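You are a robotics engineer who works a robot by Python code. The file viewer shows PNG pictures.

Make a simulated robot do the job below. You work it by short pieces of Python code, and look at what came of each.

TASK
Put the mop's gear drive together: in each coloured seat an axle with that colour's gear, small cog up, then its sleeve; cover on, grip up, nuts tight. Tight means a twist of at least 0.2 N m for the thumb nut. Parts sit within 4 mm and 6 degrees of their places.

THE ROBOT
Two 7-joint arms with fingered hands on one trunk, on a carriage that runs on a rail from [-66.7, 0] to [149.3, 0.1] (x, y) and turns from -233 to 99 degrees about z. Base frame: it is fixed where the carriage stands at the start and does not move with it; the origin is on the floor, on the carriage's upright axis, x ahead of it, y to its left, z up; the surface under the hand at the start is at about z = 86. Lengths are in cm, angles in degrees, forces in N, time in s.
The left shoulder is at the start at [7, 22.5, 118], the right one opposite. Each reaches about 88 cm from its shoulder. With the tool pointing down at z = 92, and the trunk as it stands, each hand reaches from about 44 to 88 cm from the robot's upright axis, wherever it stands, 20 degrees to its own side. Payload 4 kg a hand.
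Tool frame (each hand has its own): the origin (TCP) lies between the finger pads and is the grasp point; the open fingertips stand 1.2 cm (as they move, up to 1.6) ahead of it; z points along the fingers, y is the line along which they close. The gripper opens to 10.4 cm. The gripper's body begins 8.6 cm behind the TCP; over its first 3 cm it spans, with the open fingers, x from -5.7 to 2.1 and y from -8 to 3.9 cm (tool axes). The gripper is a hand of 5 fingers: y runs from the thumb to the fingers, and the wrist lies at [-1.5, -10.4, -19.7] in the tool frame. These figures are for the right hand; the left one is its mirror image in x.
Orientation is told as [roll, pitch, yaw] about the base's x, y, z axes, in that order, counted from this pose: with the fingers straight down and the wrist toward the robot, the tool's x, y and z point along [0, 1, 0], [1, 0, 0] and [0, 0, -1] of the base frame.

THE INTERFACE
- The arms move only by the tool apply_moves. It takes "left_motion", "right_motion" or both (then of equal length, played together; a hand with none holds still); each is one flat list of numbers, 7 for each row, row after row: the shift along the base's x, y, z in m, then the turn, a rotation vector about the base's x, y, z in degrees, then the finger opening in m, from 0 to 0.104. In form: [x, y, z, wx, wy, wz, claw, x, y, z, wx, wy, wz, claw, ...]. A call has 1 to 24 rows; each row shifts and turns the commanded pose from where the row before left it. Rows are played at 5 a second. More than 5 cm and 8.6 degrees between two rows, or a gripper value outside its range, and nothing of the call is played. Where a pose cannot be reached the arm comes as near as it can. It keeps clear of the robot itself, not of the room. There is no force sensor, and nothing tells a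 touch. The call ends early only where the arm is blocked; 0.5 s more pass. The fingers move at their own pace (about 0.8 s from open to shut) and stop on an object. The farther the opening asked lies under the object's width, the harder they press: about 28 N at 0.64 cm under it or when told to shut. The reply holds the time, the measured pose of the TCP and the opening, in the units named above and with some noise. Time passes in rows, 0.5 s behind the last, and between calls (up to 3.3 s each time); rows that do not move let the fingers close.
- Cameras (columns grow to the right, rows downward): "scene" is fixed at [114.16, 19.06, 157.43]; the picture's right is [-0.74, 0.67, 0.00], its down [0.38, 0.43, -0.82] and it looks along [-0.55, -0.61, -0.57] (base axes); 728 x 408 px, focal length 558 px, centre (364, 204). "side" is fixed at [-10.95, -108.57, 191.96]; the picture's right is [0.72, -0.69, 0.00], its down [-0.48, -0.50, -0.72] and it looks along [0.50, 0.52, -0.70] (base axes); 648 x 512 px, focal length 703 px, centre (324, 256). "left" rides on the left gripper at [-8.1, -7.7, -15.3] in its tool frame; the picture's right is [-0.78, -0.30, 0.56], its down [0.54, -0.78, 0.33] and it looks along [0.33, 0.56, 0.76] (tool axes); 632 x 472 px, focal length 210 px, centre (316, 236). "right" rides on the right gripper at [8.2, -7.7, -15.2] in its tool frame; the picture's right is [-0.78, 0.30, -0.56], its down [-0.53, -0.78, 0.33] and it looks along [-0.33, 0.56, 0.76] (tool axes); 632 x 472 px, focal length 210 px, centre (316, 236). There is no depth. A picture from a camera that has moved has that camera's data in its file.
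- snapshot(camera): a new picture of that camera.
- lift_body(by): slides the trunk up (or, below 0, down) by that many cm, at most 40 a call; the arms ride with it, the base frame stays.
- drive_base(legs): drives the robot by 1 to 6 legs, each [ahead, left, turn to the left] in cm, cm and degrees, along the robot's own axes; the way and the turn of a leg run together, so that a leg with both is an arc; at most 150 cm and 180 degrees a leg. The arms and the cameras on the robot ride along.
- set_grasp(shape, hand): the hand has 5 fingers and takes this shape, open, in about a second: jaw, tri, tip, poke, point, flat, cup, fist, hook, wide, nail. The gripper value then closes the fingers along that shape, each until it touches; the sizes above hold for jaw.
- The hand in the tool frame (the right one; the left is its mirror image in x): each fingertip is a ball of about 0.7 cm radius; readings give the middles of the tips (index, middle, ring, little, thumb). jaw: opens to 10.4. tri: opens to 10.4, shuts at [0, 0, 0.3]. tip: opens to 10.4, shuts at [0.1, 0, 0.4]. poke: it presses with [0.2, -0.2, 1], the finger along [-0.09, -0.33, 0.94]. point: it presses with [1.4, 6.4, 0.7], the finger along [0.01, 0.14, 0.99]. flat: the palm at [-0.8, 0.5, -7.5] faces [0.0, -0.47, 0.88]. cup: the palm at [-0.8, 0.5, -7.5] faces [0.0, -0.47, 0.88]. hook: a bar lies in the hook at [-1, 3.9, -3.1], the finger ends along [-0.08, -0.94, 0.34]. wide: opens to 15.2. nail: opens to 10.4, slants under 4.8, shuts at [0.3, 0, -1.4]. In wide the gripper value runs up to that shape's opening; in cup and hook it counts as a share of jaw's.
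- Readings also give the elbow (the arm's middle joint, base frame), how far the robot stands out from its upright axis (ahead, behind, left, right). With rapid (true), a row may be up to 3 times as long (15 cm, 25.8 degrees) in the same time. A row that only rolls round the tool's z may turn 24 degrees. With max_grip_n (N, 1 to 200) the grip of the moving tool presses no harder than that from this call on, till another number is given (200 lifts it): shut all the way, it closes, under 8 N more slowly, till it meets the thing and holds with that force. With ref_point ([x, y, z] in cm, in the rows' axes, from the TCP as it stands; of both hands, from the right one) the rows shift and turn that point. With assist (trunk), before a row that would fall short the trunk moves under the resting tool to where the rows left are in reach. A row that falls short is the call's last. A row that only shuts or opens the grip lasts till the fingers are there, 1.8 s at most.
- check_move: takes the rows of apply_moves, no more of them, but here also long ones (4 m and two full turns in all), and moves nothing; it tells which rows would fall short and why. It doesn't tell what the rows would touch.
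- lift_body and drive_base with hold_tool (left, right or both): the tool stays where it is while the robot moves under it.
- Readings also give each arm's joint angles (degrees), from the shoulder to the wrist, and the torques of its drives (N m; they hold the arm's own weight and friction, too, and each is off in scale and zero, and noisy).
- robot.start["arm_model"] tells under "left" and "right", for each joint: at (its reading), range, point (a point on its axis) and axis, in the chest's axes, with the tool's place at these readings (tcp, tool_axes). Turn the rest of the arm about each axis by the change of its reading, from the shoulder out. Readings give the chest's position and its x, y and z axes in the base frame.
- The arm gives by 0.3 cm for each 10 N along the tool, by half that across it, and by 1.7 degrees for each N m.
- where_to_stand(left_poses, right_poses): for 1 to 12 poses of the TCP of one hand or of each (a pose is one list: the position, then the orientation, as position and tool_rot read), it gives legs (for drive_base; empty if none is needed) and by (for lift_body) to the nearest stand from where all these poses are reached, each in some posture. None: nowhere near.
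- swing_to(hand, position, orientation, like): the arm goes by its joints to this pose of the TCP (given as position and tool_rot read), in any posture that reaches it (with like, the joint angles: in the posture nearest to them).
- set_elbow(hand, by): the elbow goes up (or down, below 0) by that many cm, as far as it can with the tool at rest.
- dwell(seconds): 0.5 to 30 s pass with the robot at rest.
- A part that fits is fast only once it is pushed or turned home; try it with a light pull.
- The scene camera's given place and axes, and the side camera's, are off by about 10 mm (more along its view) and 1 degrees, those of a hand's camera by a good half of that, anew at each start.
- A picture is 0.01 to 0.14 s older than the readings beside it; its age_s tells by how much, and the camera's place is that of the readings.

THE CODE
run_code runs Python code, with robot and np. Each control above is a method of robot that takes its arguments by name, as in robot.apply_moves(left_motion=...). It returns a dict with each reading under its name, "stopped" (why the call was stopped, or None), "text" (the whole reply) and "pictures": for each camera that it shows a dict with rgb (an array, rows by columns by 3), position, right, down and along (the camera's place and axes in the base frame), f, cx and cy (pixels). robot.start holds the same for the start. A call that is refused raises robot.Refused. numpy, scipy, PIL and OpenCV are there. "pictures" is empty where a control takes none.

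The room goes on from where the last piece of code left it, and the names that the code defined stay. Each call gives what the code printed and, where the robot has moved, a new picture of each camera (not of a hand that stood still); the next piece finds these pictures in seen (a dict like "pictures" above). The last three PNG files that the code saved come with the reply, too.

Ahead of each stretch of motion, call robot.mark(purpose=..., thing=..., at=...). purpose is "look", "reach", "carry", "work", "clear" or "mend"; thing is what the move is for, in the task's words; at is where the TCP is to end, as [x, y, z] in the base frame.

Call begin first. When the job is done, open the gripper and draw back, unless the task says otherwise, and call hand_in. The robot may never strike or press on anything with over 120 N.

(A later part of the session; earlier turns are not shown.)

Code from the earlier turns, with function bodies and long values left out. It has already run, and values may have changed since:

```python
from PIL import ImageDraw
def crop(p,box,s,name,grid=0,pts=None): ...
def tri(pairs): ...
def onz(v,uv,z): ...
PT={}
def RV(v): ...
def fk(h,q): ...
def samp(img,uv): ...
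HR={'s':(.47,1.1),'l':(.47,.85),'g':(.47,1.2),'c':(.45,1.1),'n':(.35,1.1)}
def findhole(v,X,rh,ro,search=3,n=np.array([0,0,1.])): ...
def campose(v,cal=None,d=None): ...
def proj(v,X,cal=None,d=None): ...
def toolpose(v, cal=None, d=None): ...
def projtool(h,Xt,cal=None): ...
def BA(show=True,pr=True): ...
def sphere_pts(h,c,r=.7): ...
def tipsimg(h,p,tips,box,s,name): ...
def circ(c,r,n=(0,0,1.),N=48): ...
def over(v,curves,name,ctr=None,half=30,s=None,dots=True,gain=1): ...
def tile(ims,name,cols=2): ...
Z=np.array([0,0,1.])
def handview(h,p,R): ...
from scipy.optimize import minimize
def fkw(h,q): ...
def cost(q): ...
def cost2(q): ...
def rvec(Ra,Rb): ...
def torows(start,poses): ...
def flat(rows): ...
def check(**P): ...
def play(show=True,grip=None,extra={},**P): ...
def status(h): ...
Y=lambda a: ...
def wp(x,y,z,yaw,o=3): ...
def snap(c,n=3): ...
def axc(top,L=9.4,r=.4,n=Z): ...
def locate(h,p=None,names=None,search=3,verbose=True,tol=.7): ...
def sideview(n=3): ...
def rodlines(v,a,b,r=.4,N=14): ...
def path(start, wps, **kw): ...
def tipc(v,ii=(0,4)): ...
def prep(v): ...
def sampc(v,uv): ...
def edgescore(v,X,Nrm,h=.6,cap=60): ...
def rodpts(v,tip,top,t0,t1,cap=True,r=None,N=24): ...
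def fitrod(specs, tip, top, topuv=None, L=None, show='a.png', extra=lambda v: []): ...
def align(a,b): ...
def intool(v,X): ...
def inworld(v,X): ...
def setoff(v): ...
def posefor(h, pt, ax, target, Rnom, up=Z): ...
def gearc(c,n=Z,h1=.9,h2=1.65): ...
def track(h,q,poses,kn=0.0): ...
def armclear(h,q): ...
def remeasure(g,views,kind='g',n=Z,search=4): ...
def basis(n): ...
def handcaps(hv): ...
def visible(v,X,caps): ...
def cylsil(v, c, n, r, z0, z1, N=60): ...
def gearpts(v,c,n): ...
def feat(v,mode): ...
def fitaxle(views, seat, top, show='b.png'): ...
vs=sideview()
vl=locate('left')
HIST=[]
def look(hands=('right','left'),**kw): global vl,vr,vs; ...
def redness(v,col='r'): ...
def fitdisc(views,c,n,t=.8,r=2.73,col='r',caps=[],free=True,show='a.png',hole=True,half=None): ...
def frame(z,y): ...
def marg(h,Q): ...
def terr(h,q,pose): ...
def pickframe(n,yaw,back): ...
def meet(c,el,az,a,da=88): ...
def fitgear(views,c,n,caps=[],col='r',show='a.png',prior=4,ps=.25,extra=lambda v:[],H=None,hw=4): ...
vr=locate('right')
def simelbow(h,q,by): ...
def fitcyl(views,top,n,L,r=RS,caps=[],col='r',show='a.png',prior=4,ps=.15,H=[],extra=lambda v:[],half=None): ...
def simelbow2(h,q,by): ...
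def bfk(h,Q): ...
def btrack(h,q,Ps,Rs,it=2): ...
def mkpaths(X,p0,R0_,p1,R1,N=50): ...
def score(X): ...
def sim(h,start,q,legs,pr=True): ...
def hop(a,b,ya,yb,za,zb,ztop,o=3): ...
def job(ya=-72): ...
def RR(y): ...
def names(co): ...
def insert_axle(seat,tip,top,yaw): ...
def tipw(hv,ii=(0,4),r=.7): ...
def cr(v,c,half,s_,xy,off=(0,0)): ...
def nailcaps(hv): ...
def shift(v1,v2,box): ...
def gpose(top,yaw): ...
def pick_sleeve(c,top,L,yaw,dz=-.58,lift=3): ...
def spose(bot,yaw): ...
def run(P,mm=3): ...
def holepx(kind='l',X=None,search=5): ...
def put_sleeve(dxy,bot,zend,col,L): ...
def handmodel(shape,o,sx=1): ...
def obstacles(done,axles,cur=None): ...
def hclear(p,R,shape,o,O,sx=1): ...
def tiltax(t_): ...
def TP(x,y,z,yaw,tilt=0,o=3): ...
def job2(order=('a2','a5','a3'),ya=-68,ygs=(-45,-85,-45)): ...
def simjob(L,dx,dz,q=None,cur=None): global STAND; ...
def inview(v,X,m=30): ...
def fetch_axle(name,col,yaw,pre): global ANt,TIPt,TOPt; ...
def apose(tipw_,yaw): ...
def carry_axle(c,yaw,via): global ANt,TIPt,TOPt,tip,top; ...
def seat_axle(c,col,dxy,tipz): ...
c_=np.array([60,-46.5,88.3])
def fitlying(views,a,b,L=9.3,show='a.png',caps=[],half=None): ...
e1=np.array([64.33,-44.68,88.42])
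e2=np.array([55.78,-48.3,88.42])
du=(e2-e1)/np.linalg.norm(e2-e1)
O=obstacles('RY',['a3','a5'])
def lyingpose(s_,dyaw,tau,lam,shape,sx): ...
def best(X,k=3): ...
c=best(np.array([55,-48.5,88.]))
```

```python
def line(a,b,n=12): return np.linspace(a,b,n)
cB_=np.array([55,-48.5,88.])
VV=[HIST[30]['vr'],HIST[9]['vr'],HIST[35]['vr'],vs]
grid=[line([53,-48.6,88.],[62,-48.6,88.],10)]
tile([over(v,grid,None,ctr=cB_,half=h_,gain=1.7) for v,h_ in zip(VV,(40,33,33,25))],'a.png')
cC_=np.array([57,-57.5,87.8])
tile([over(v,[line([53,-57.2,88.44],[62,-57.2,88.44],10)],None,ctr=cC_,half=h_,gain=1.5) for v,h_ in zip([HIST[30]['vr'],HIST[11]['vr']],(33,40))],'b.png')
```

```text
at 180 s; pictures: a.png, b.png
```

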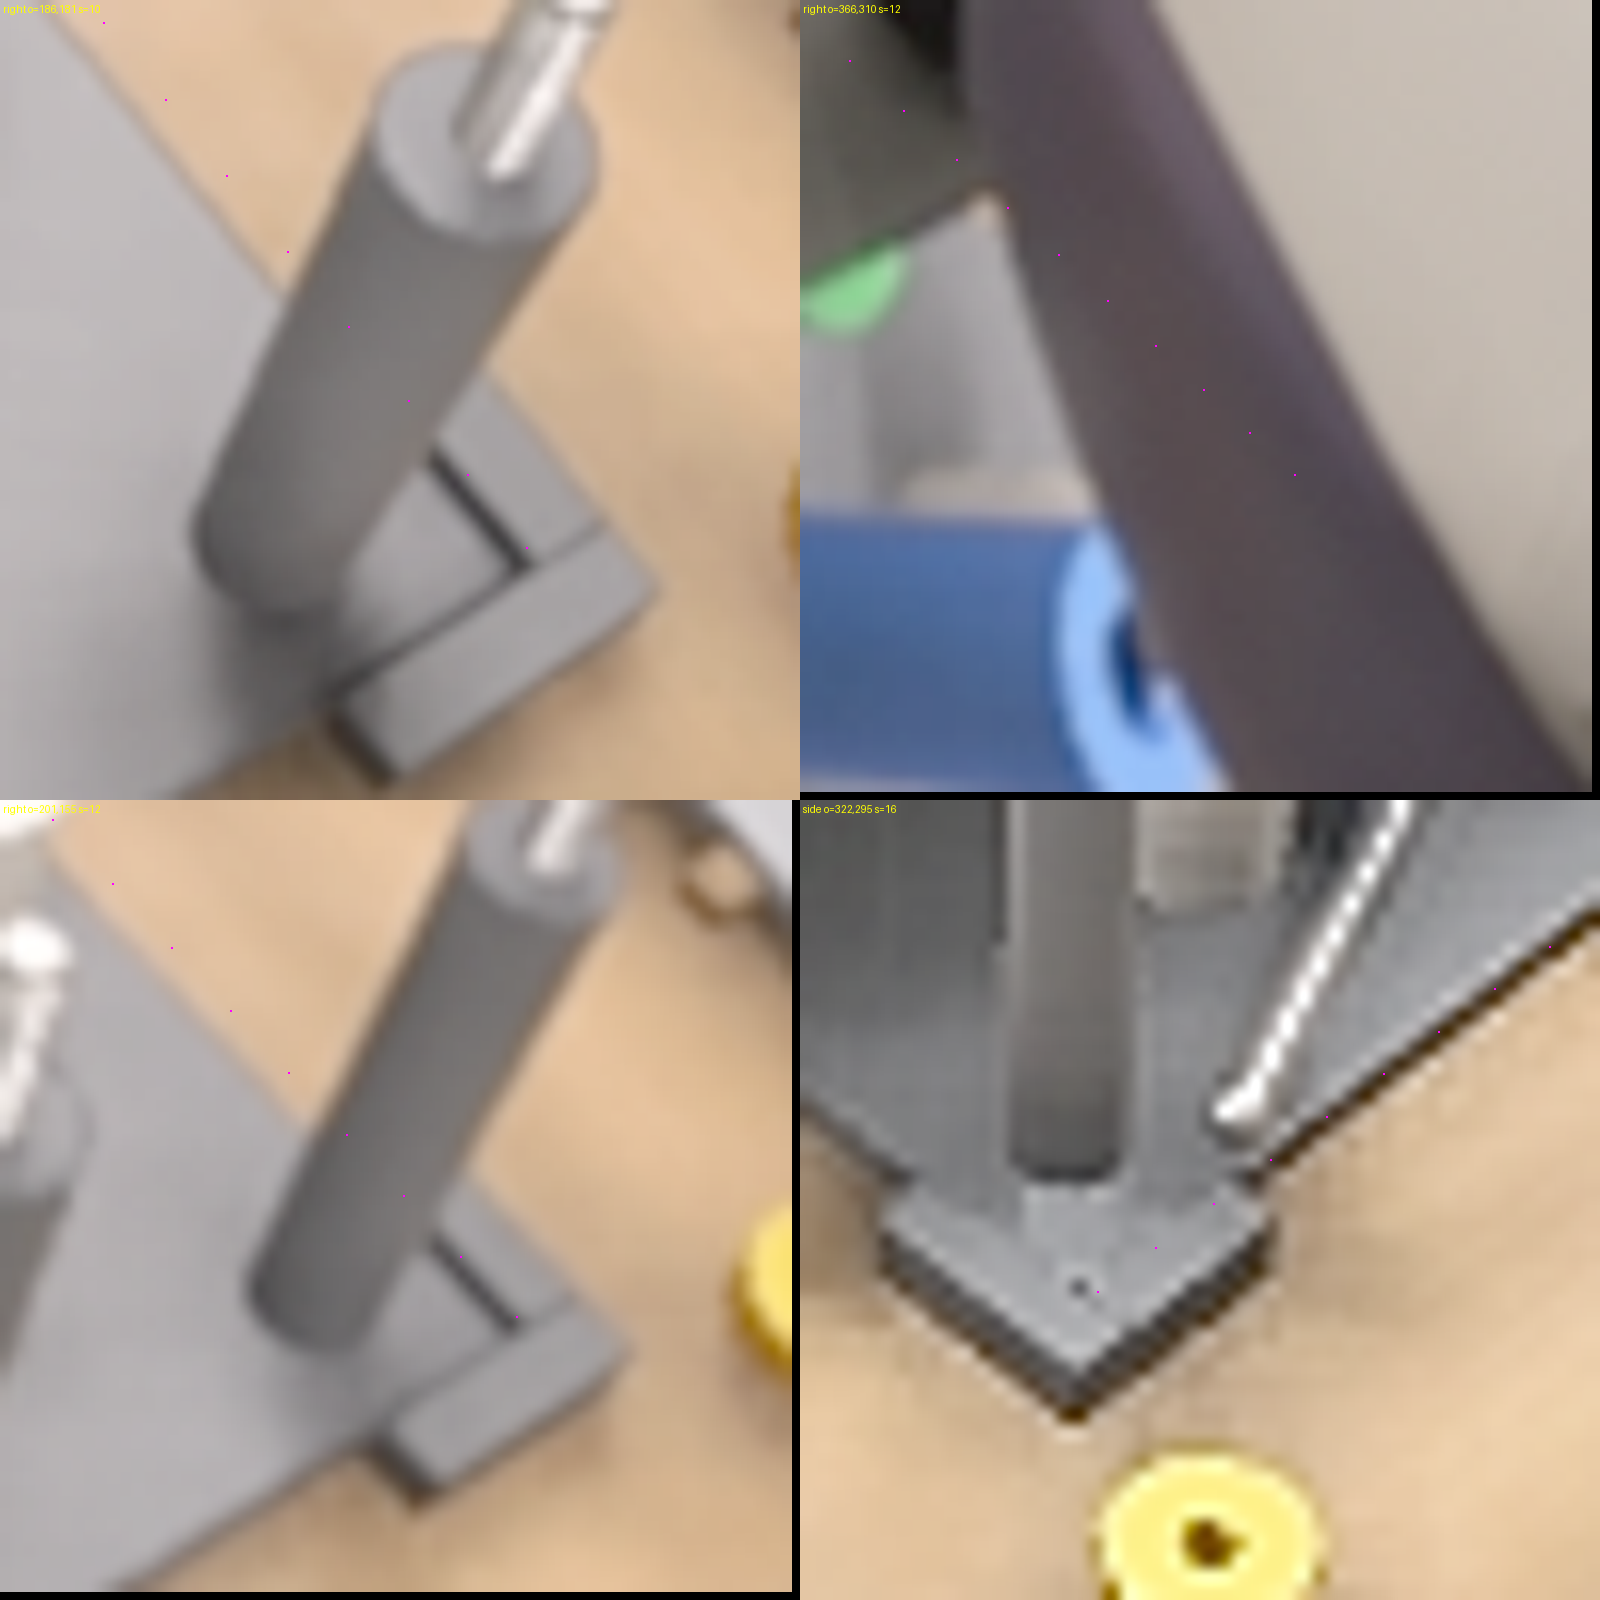

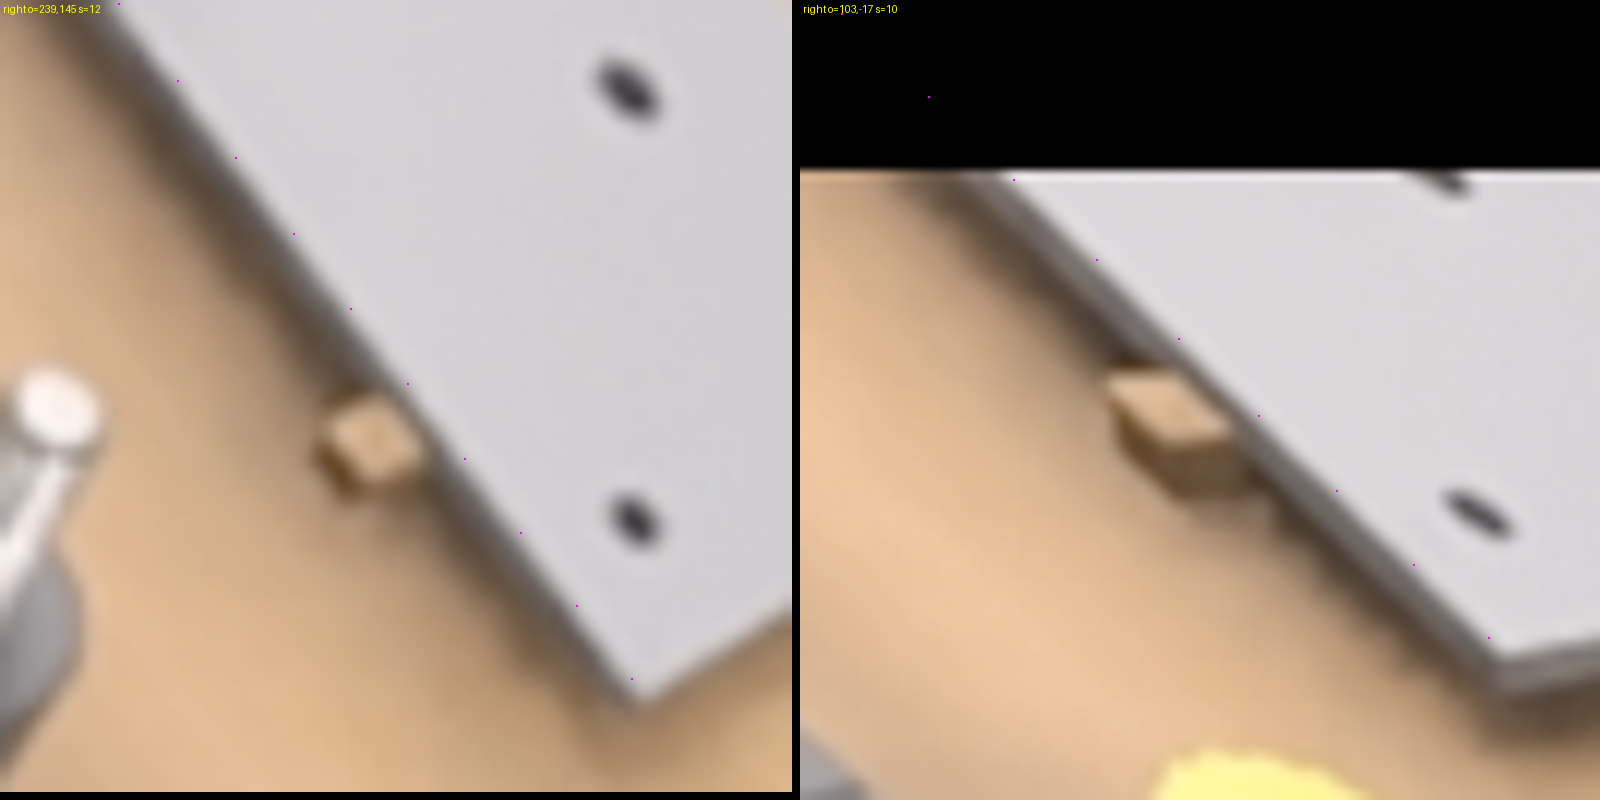

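```python
v30,v35,v11=HIST[30]['vr'],HIST[35]['vr'],HIST[11]['vr']
def px(o,s_,xy,off=(0,0)): return np.array(o)+(np.array(xy)-off)/s_
A30=lambda xy:(v30,px((186,181),10,xy));A35=lambda xy:(v35,px((201,165),12,xy,(0,800)));AS=lambda xy:(vs,px((322,295),16,xy,(800,800)))
print('bracket outer top corner',tri([A30((662,590)),A35((635,1352)),AS((1075,1372))]))
print('bracket near-arm top corner',tri([A30((398,778)),A35((440,1495)),AS((883,1222))]))
print('bracket far-arm end',onz(*AS((1275,1215)),88.15),onz(*AS((1232,1180)),88.15))
print('bracket bottom',onz(*AS((1075,1418)),87.15))
for z_ in(87.65,87.75,87.85,87.95):
    print(z_,'edge y',[onz(*a_,z_)[1].round(2) for a_ in(A30((40,0)),A30((283,300)),A35((100,910)),A35((308,1125)),AS((1580,912)),AS((1280,1150)))],[onz(*a_,87.15)[1].round(2) for a_ in(AS((1590,935)),AS((1290,1172)))])
B30=lambda xy:(v30,px((239,145),12,xy));B11=lambda xy:(v11,px((103,-17),10,xy,(800,0)))
print('batten top corner',tri([B30((368,488)),B11((1170,445))]),'bottom',tri([B30((345,497)),B11((1180,497))]),'cover corner',tri([B30((643,703)),B11((1503,660))]))
tile([over(v,[np.array([[64.33,-44.68,88.42]])],None,ctr=np.array([62,-45.6,88.2]),half=h_,gain=2) for v,h_ in((vr,33),(vl,25),(vs,20))],'a.png')
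```

```text
bracket outer top corner [ 51.47 -49.19  87.76]
bracket near-arm top corner [ 51.5  -45.76  87.56]
bracket far-arm end [ 55.31 -49.32  88.15] [ 55.34 -48.57  88.15]
bracket bottom [ 51.92 -49.29  87.15]
87.65 edge y [np.float64(-48.36), np.float64(-48.37), np.float64(-47.24), np.float64(-47.29), np.float64(-48.25), np.float64(-48.35)] [np.float64(-48.31), np.float64(-48.39)]
87.75 edge y [np.float64(-48.32), np.float64(-48.32), np.float64(-47.18), np.float64(-47.22), np.float64(-48.31), np.float64(-48.41)] [np.float64(-48.31), np.float64(-48.39)]
87.85 edge y [np.float64(-48.28), np.float64(-48.28), np.float64(-47.11), np.float64(-47.16), np.float64(-48.36), np.float64(-48.47)] [np.float64(-48.31), np.float64(-48.39)]
87.95 edge y [np.float64(-48.24), np.float64(-48.24), np.float64(-47.04), np.float64(-47.09), np.float64(-48.42), np.float64(-48.52)] [np.float64(-48.31), np.float64(-48.39)]
batten top corner [ 56.34 -56.33  87.91] bottom [ 56.59 -56.63  87.11] cover corner [ 52.73 -57.11  88.43]
at 180 s; pictures: a.png
```

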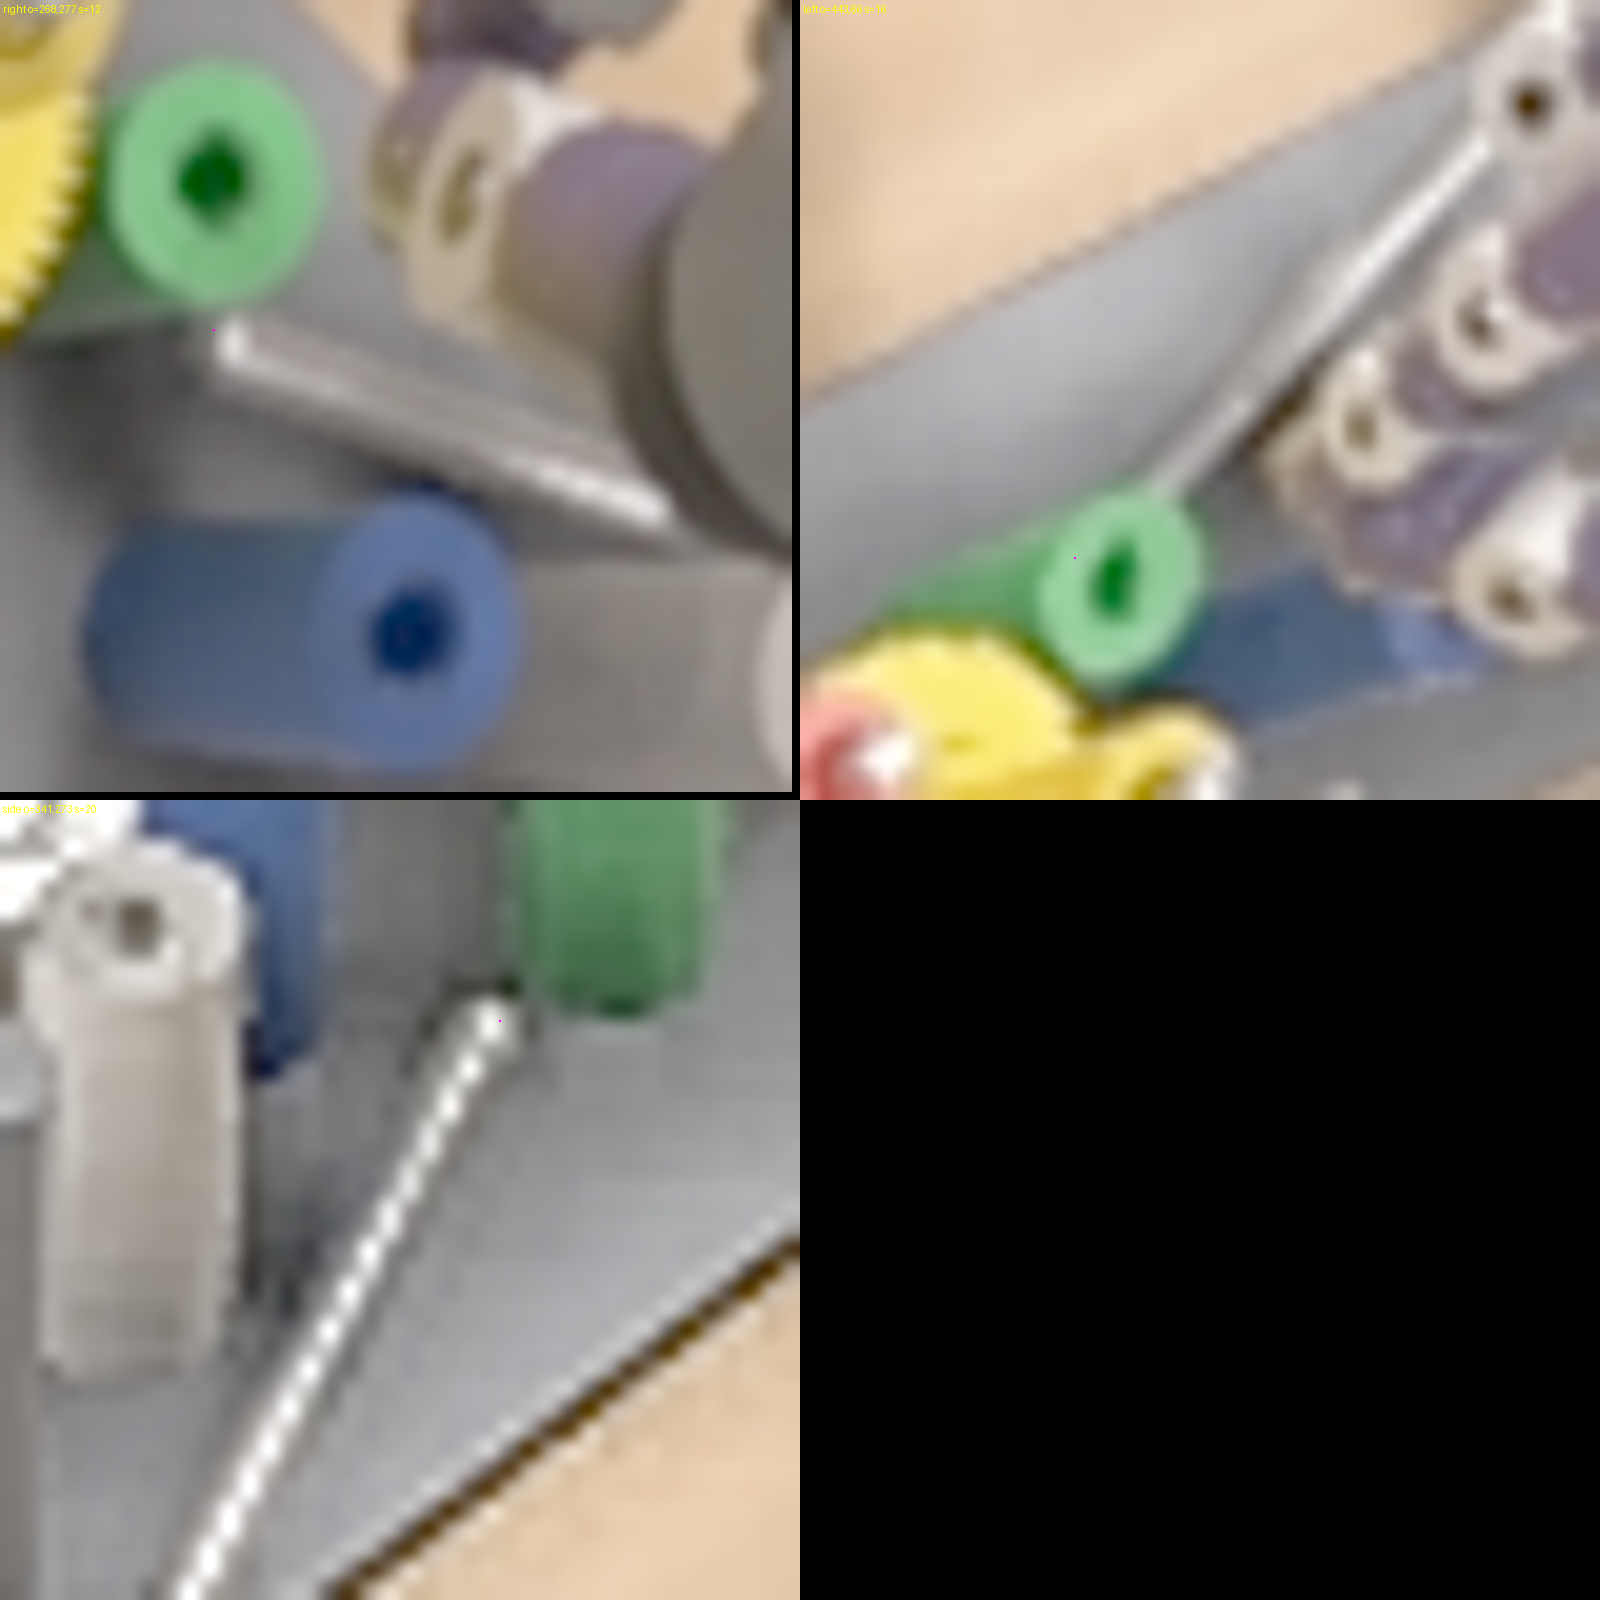

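```python
print([(i_,H_['S']['time_s'],H_['S']['right_opening'],H_['S']['right_shape']) for i_,H_ in enumerate(HIST[:12])])
ims=[]
for i_ in(17,18,19,35,36,37):
    v=HIST[i_]['vr'];rgb=(255*(v['rgb']/255.)**(1/1.7)).astype(np.uint8);im=crop(rgb,(292,266,330,304),14,None,grid=5)
    ImageDraw.Draw(im).text((200,500),'%d t=%.1f'%(i_,HIST[i_]['S']['time_s']),fill=(255,255,0));ims.append(im)
tile(ims,'a.png',3)
v=HIST[18]['vr']
for X in([0,0,-.6],[.1,0,-.6],[0,.1,-.6],[0,0,-.5]): print(X,proj(v,inworld(v,X)))
```

```text
[(0, 48.5, 0.01, 'tri'), (1, 63.2, 7.41, 'tri'), (2, 67.1, 7.41, 'tri'), (3, 72.1, 7.41, 'tri'), (4, 74.2, 6.96, 'tri'), (5, 75.7, 4.75, 'tri'), (6, 78.1, 4.67, 'tri'), (7, 81.5, 4.62, 'tri'), (8, 83.9, 4.62, 'tri'), (9, 85.5, 4.62, 'tri'), (10, 92.2, 9.06, 'tip'), (11, 105.6, 1.31, 'tip')]
[0, 0, -0.6] [315.11 282.05]
[0.1, 0, -0.6] [314.27 281.54]
[0, 0.1, -0.6] [315.44 281.07]
[0, 0, -0.5] [314.51 282.23]
at 180 s; pictures: a.png
```

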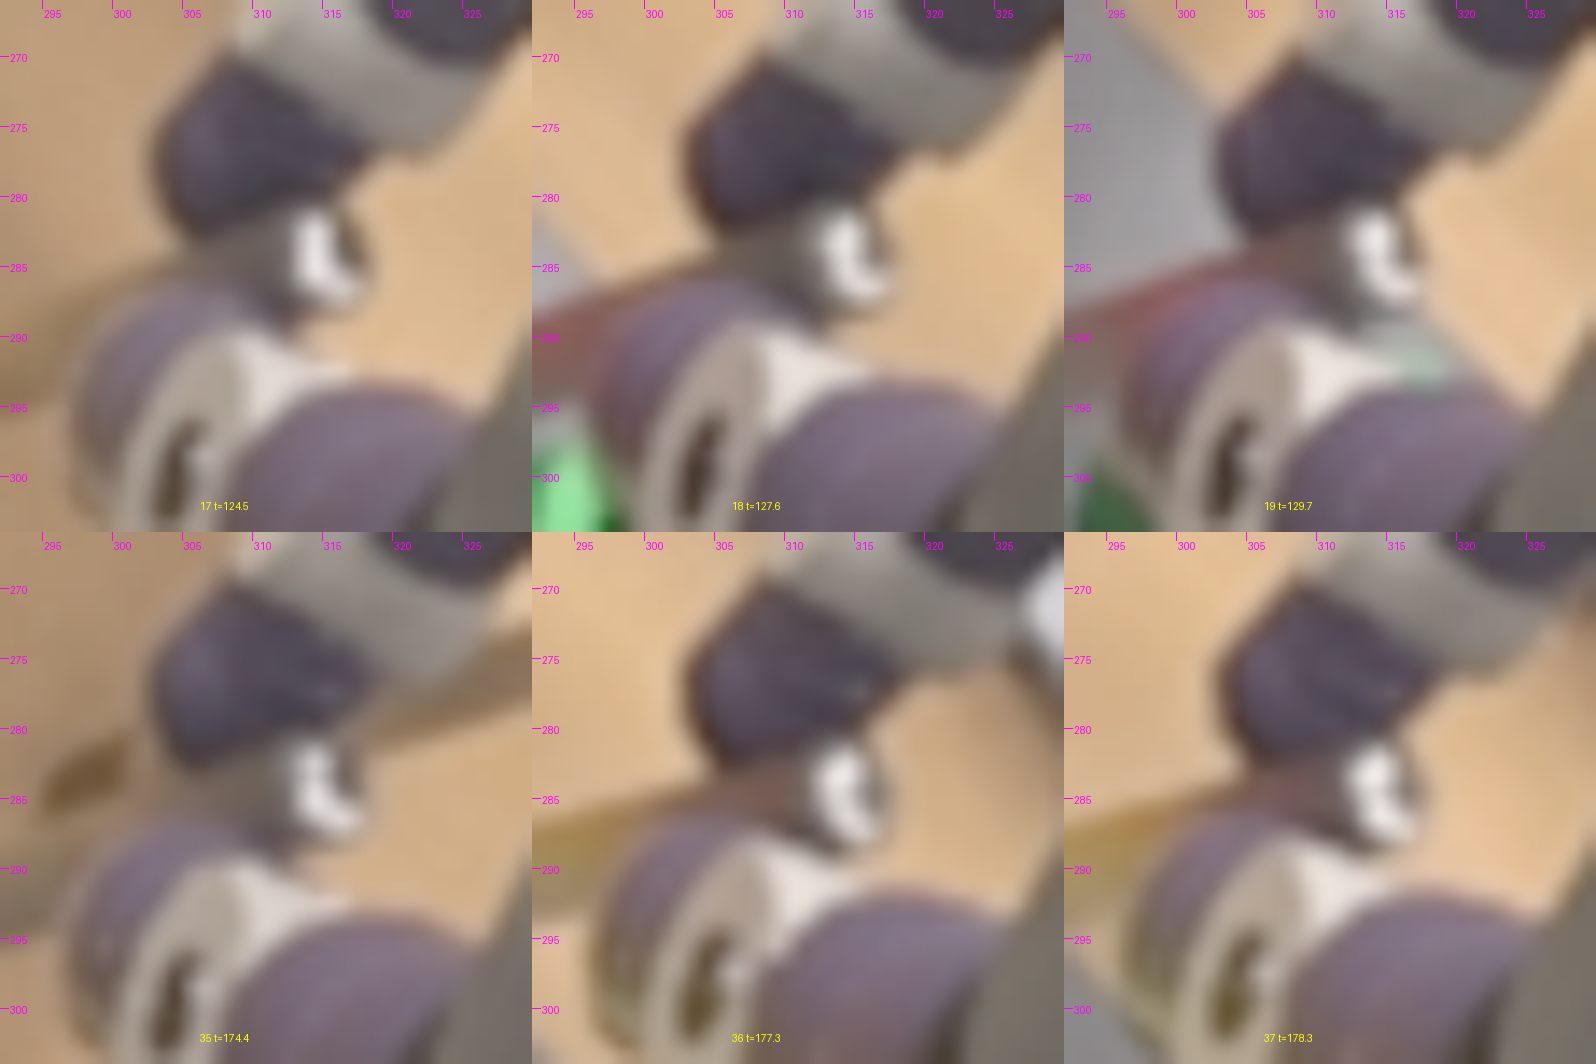

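```python
def fitflat(views,a,b,z,L=9.35,caps=[],show='a.png',w=None):
    def un(x):
        c=(a+b)/2+[x[0],x[1],0];c[2]=z;an=np.arctan2(*(b-a)[1::-1])+x[2]/5;d=np.array([np.cos(an),np.sin(an),0]);return c-d*L/2,c+d*L/2
    def pts(v,a_,b_):
        X1,N1=rodpts(v,a_,b_,0,L/2,True);X2,N2=rodpts(v,b_,a_,0,L/2,True);return np.r_[X1,X2],np.r_[N1,N2]
    M=[visible(v,pts(v,*un(np.zeros(3)))[0],caps) for v in views]
    def cost(x):
        a_,b_=un(x);s_=0
        for v,m in zip(views,M):
            X,N=pts(v,a_,b_)
            if m.any(): s_-=edgescore(v,X[m],N[m],cap=25).sum()/25
        return s_+np.sum(x**2)/.3**2*.5
    s_=min((minimize(cost,np.array(x0),method='Nelder-Mead',options=dict(initial_simplex=np.vstack([x0,x0+np.eye(3)*.1]),xatol=.004,fatol=.01)) for x0 in np.array([[0,0,0.],[0,.2,0],[0,-.2,0],[.2,0,0],[-.2,0,0]])),key=lambda r_:r_.fun);a_,b_=un(s_.x)
    print(a_,b_,'angle %.1f'%np.degrees(np.arctan2(*(a_-b_)[1::-1])),s_.fun)
    if show: tile([over(v,[pts(v,a_,b_)[0][m][::2]],None,ctr=(a_+b_)/2,half={'right':50,'left':36,'side':26,'scene':30}[v['cam']],gain=1.7) for v,m in zip(views,M)],show)
    return a_,b_
e1,e2=fitflat([vr,vl,vs],e1+[.1,.1,0],e2+[.15,.15,0],88.14,caps=handcaps(vr)+[(PT['sG']-Z*3,PT['sG'],1.1)])
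du=(e2-e1)/np.linalg.norm(e2-e1)
BOX={'plate':(52.5,80.1,-48.35,-38.4,87.75),'brk1':(51.6,55.4,-49.35,-48.45,88.15),'brk2':(51.6,52.5,-49.35,-45.8,88.15),'cover':(52.7,79.9,-66.7,-57.1,88.45),'batten':(56.3,57.4,-57.2,-56.2,87.95),'bar':(63,69.2,-59.1,-57.9,90.1),'board':(31.3,101.2,-68.8,-35,87.15),'table':(-50,150,-100,-32,85.95)}
def hclear2(p,R,shape,o,O,sx=1,skip=()):
    X,rr=handmodel(shape,o,sx);W=p+X@R.T;best=hclear(p,R,shape,o,O,sx);m=np.ones(len(X),bool);m[list(skip)]=False
    for n,(x0,x1,y0,y1,z_) in BOX.items():
        dx=np.maximum(x0-W[:,0],W[:,0]-x1);dy=np.maximum(y0-W[:,1],W[:,1]-y1);dz=W[:,2]-z_;D=np.stack([dx,dy,dz],1)
        d=(np.linalg.norm(np.maximum(D,0),axis=1)+np.minimum(D.max(1),0)-rr);d[~m]=99;k=d.argmin()
        if d[k]<best[0]: best=(round(float(d[k]),2),n,X[k].round(1).tolist())
    return best
O=obstacles('RY',['a3','a5']);O['n2']=(*PT['n2'][:2],1.3,88.5)
yaw0=np.degrees(np.arctan2(*(-du)[1::-1]))-90;nrm=np.array([np.cos(np.radians(yaw0)),np.sin(np.radians(yaw0)),0]);print(yaw0,nrm)
def ori(yaw,tau,lam):
    R_=Y(yaw);ax_=R_[:,0].copy();R_=RV(R_[:,1]*tau)@R_;return RV(-ax_*lam)@R_
print(ori(-67,20,0)[:,2],ori(-67,0,20)[:,2])
res=[]
for s_ in(6.6,7,7.4,7.8,8.2,8.6):
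  for dy in(-20,-10,0,10,20):
    for tau in(-20,-10,0,10,20,30):
      for lam in(0,6,12,18):
        for o_ in(1.2,):
            R=ori(yaw0+dy,tau,lam);th_=np.array([0,-o_/2-.8,.3]);p=e1+du*s_-nrm*1.3+Z*.42-R@th_
            idx=p+R@np.array([.05,o_/2+.75,.37])
            if idx[2]<87.9 or (idx[1]>-49.05 and idx[2]<88.5): continue
            c=hclear2(p,R,'tip',o_,O,1,skip=(0,1,18,19));res.append((c[0],s_,dy,tau,lam,c[1],c[2]))
res.sort(key=lambda z_:-z_[0]);[print(z_) for z_ in res[:12]];
```

```text
[ 64.4  -44.55  88.14] [ 55.8  -48.22  88.14] angle 23.1 -201.0745328657888
-66.93876414549541 [ 0.39 -0.92  0.  ]
[ 0.31  0.13 -0.94] [ 0.13 -0.31 -0.94]
(-0.18, 7.4, 20, -10, 6, 'pFRs', [-3.7, -1.2, -10.8])
(-0.21, 7.8, 10, -10, 6, 'pFRs', [-3.7, -1.2, -10.8])
(-0.21, 7.8, 20, -10, 6, 'pFRs', [-3.7, -1.2, -10.8])
(-0.21, 8.2, 20, -10, 6, 'pFRs', [-3.7, -1.2, -10.8])
(-0.22, 8.6, -10, -10, 0, 'pFR', [0.0, -1.4, 0.3])
(-0.23, 8.2, 0, -10, 0, 'sW', [0.0, -3.0, -5.2])
(-0.23, 8.2, 10, -10, 6, 'pFR', [-2.4, -0.4, -5.3])
(-0.26, 8.6, 0, -10, 0, 'pFR', [0.0, -1.6, -0.1])
(-0.27, 7.8, 20, -20, 6, 'pNRs', [-1.5, -6.5, -14.5])
(-0.3, 8.2, 20, -20, 6, 'pNRs', [-1.5, -6.5, -14.5])
(-0.33, 7, 20, -10, 6, 'sW', [0.0, -3.0, -5.2])
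(-0.34, 8.2, -20, 30, 6, 'pFR', [0.0, -2.7, -2.2])
at 180 s; pictures: a.png
```

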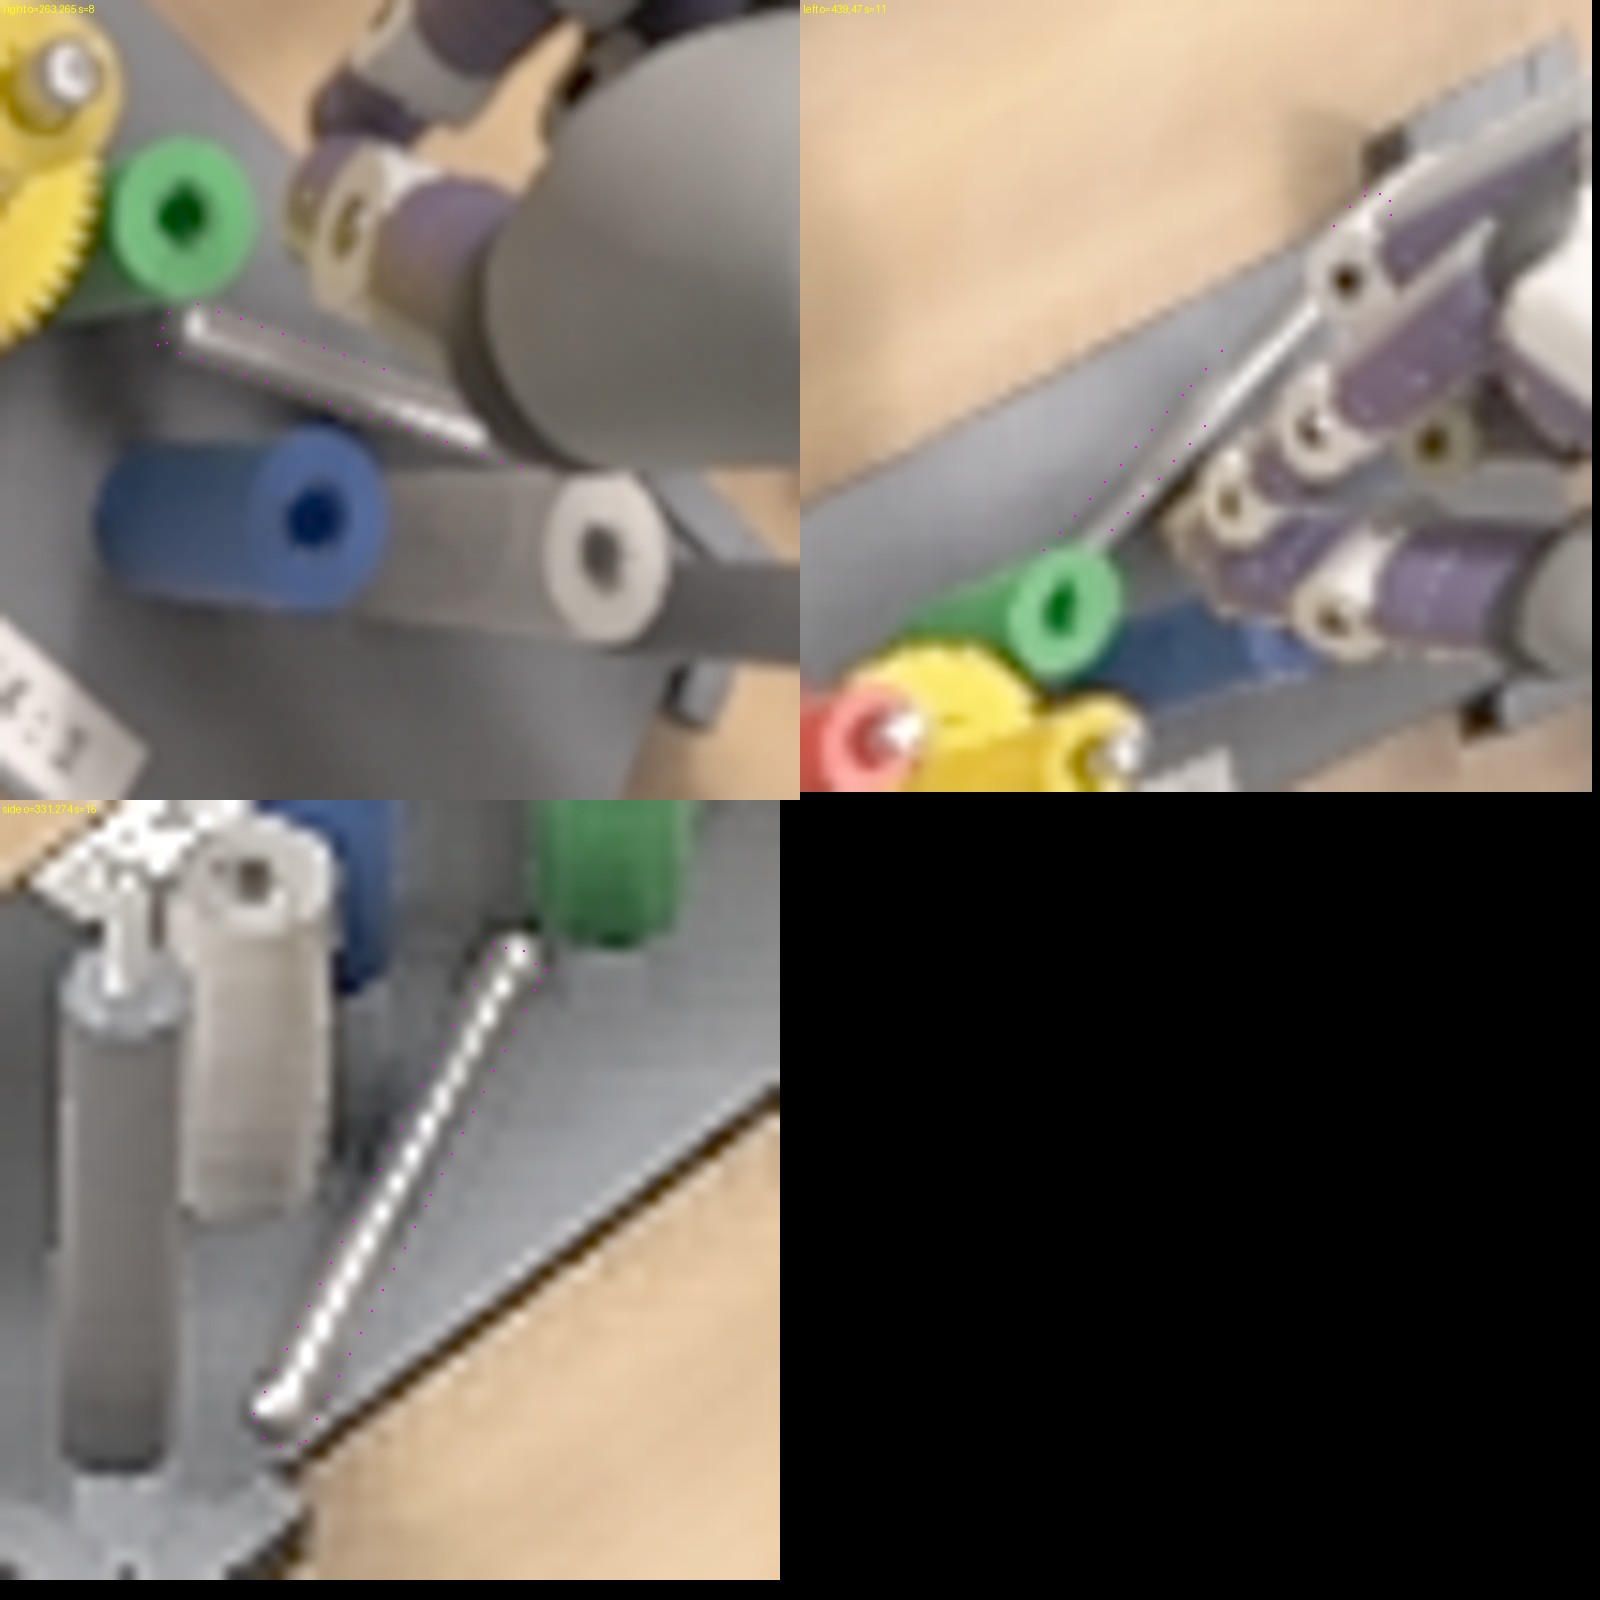

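```python
H_=HIST[20];hv=H_['vr'];print(H_['S']['right_fingertips'])
def modelcurves(hv,shape,o,v):
    X,rr=handmodel(shape,o);W=inworld(hv,X);t_=campose(v)[1]
    return [circ(w_,r_,n=w_-t_,N=16) for w_,r_ in list(zip(W,rr))[:36:1] ][::1]
cH=inworld(hv,[0,-3,-4])
ims=[]
for v,h_ in((H_['vr'],100),(H_['vl'],66)):
    C=modelcurves(hv,'tip',10.2,v);ims.append(over(v,[C[i] for i in(0,5,11,17,18,23,29,30,35)],None,ctr=cH,half=h_,gain=1.5))
H_=HIST[15];hv=H_['vr'];cH=inworld(hv,[0,-2,-4])
for v,h_ in((H_['vr'],80),(H_['vl'],57)):
    C=modelcurves(hv,'tip',3.2,v);ims.append(over(v,[C[i] for i in(0,5,11,17,18,23,29,30,35)],None,ctr=cH,half=h_,gain=1.5))
tile(ims,'a.png')
```

```text
[[0.0, 5.65, 0.33], [-0.88, -0.37, -4.9], [-2.54, -0.64, -5.91], [-3.62, -0.62, -6.57], [-0.06, -5.64, 0.18]]
at 180 s; pictures: a.png
```

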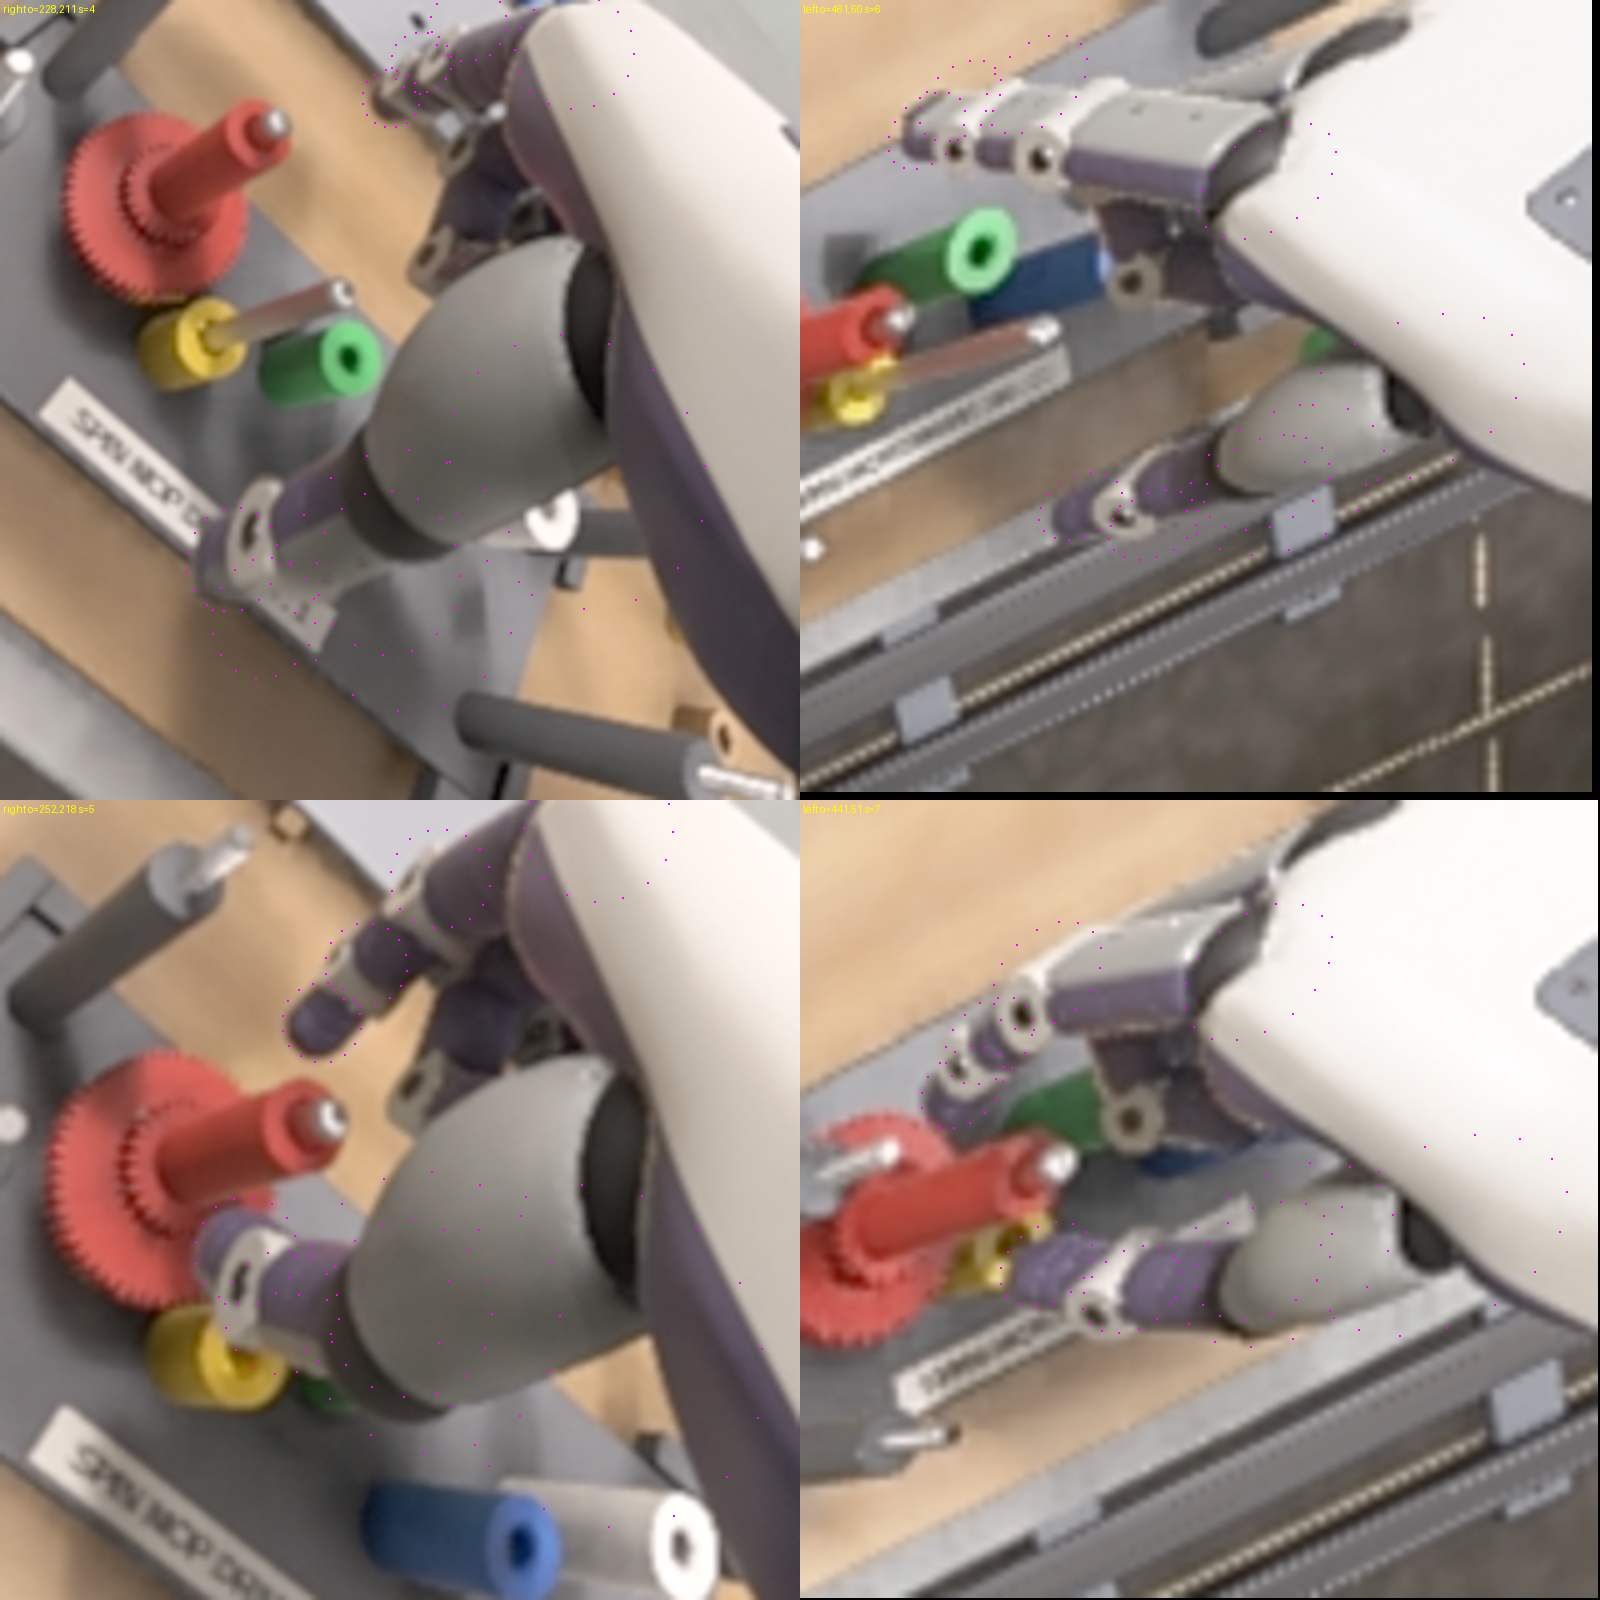

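```python
J={20:{'IP':((250,530),(1122,513)),'MCP':((392,505),(1222,455)),'CMC':((600,335),(1405,398)),'iDIP':((408,72),(955,150)),'iPIP':((437,55),(1040,158))},
   15:{'IP':((241,1285),(1094,1314)),'MCP':((388,1345),(1228,1295)),'CMC':((615,1185),(1425,1235)),'iDIP':((337,957),(960,1070)),'iPIP':((410,880),(1022,1014))}}
OO={20:(((228,211),4,(0,0)),((461,50),6,(800,0))),15:(((252,218),5,(0,800)),((441,51),7,(800,800)))}
for i_ in J:
    for k,(ua,ub) in J[i_].items():
        a_=px(OO[i_][0][0],OO[i_][0][1],ua,OO[i_][0][2]);b_=px(OO[i_][1][0],OO[i_][1][1],ub,OO[i_][1][2]);v1,v2=HIST[i_]['vr'],HIST[i_]['vl']
        X=tri([(v1,a_),(v2,b_)]);print(i_,k,intool(v1,X),(proj(v1,X)-a_).round(1),(proj(v2,X)-b_).round(1))
```

```text
20 IP [ 0.93 -5.56 -1.88] [ 0.7 -0. ] [-0.3  0.3]
20 MCP [-0.11 -4.68 -4.08] [-1.9 -0.2] [ 1.1 -0.7]
20 CMC [ 1.2  -2.95 -9.43] [-1.2 -0.2] [ 0.7 -0.3]
20 iDIP [ 0.84  5.49 -1.32] [-1.1 -0.1] [ 0.9 -0.8]
20 iPIP [ 1.24  4.64 -3.55] [0.5 0. ] [-0.4  0.3]
15 IP [ 0.82 -3.45 -1.48] [-0.4  0. ] [ 0.2 -0.2]
15 MCP [-0.03 -4.02 -4.11] [-3.4 -0.4] [ 1.8 -1.2]
15 CMC [ 1.37 -3.05 -9.44] [-0.7 -0.2] [ 0.4 -0.2]
15 iDIP [ 0.89  3.02 -0.89] [-0.3 -0. ] [ 0.2 -0.2]
15 iPIP [ 1.23  3.66 -3.32] [-0.3 -0. ] [ 0.2 -0.2]
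at 180 s; pictures: none, as the robot has not moved
```

```python
_hm=handmodel
def handmodel(shape,o,sx=1):
    X,rr=_hm(shape,o,1)
    if not(shape=='nail' and o<4.8):
        A=np.array;h=max(o,.3)/2;u=(h+.8-2.47)/(5.85-2.47);L_=lambda a,b:A(a)+(A(b)-A(a))*u
        it=A([.05,h+.75,.37]);iD=L_([.2,3.02,-.89],[.2,5.5,-1.3]);iP=L_([.5,3.66,-3.3],[.5,4.7,-3.55]);tt=A([0,-h-.8,.3]);tI=L_([0,-3.45,-1.5],[.1,-5.6,-1.85]);tM=L_([0,-4.0,-4.2],[0,-4.7,-4.2])
        C=[(it,iD,.75),(iD,iP,.85),(iP,A([1.,2.5,-8.]),1.),(tt,tI,.82),(tI,tM,.95),(tM+[0,.2,-1],A([.3,-3,-9.2]),1.4)]
        X=X.copy();rr=rr.copy()
        for k,(a,b,r_) in enumerate(C): X[6*k:6*k+6]=np.linspace(a,b,6);rr[6*k:6*k+6]=r_
        rr[0]=rr[18]=.7
    return X*[sx,1,1],rr
res=[]
for s_ in(7,7.2,7.4,7.6,7.8):
  for dy in(-15,-5,5,15):
    for tau in(-10,0,10):
      for lam in(-6,-9):
        R=ori(yaw0+dy,tau,lam);p=e1+du*s_-nrm*1.4+Z*.42-R@np.array([0,-5.9,.25])
        c=min(hclear2(p+nrm*k,R,'tip',10.2,O,1,skip=(18,19)) for k in(0,2.5));res.append((c[0],s_,dy,tau,lam,c[1],c[2]))
res.sort(key=lambda z_:-z_[0]);[print(z_) for z_ in res[:8]];print([z_ for z_ in res if z_[2]==-5 and z_[3]==0])
```

```text
(-1.08, 7, 15, -10, -6, 'cover', [0.0, 5.8, 0.4])
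(-1.08, 7, 15, 0, -6, 'cover', [0.1, 5.8, 0.0])
(-1.1, 7, 15, 10, -6, 'cover', [0.1, 5.8, 0.0])
(-1.16, 7.2, 15, -10, -6, 'cover', [0.0, 5.8, 0.4])
(-1.16, 7.2, 15, 0, -6, 'cover', [0.1, 5.8, 0.0])
(-1.18, 7.2, 15, 10, -6, 'cover', [0.1, 5.8, 0.0])
(-1.23, 7.4, 15, 0, -6, 'cover', [0.1, 5.8, 0.0])
(-1.24, 7, 15, 10, -9, 'board', [0.0, 5.8, 0.4])
[(-1.94, 7, -5, 0, -6, 'cover', [0.0, 5.8, 0.4]), (-1.94, 7.2, -5, 0, -6, 'cover', [0.0, 5.8, 0.4]), (-1.94, 7.4, -5, 0, -6, 'cover', [0.0, 5.8, 0.4]), (-1.94, 7.6, -5, 0, -6, 'cover', [0.0, 5.8, 0.4]), (-1.94, 7.8, -5, 0, -6, 'cover', [0.0, 5.8, 0.4]), (-2.55, 7, -5, 0, -9, 'cover', [0.0, 5.8, 0.4]), (-2.55, 7.2, -5, 0, -9, 'cover', [0.0, 5.8, 0.4]), (-2.55, 7.4, -5, 0, -9, 'cover', [0.0, 5.8, 0.4]), (-2.55, 7.6, -5, 0, -9, 'cover', [0.0, 5.8, 0.4]), (-2.55, 7.8, -5, 0, -9, 'cover', [0.0, 5.8, 0.4])]
at 180 s; pictures: none, as the robot has not moved
```

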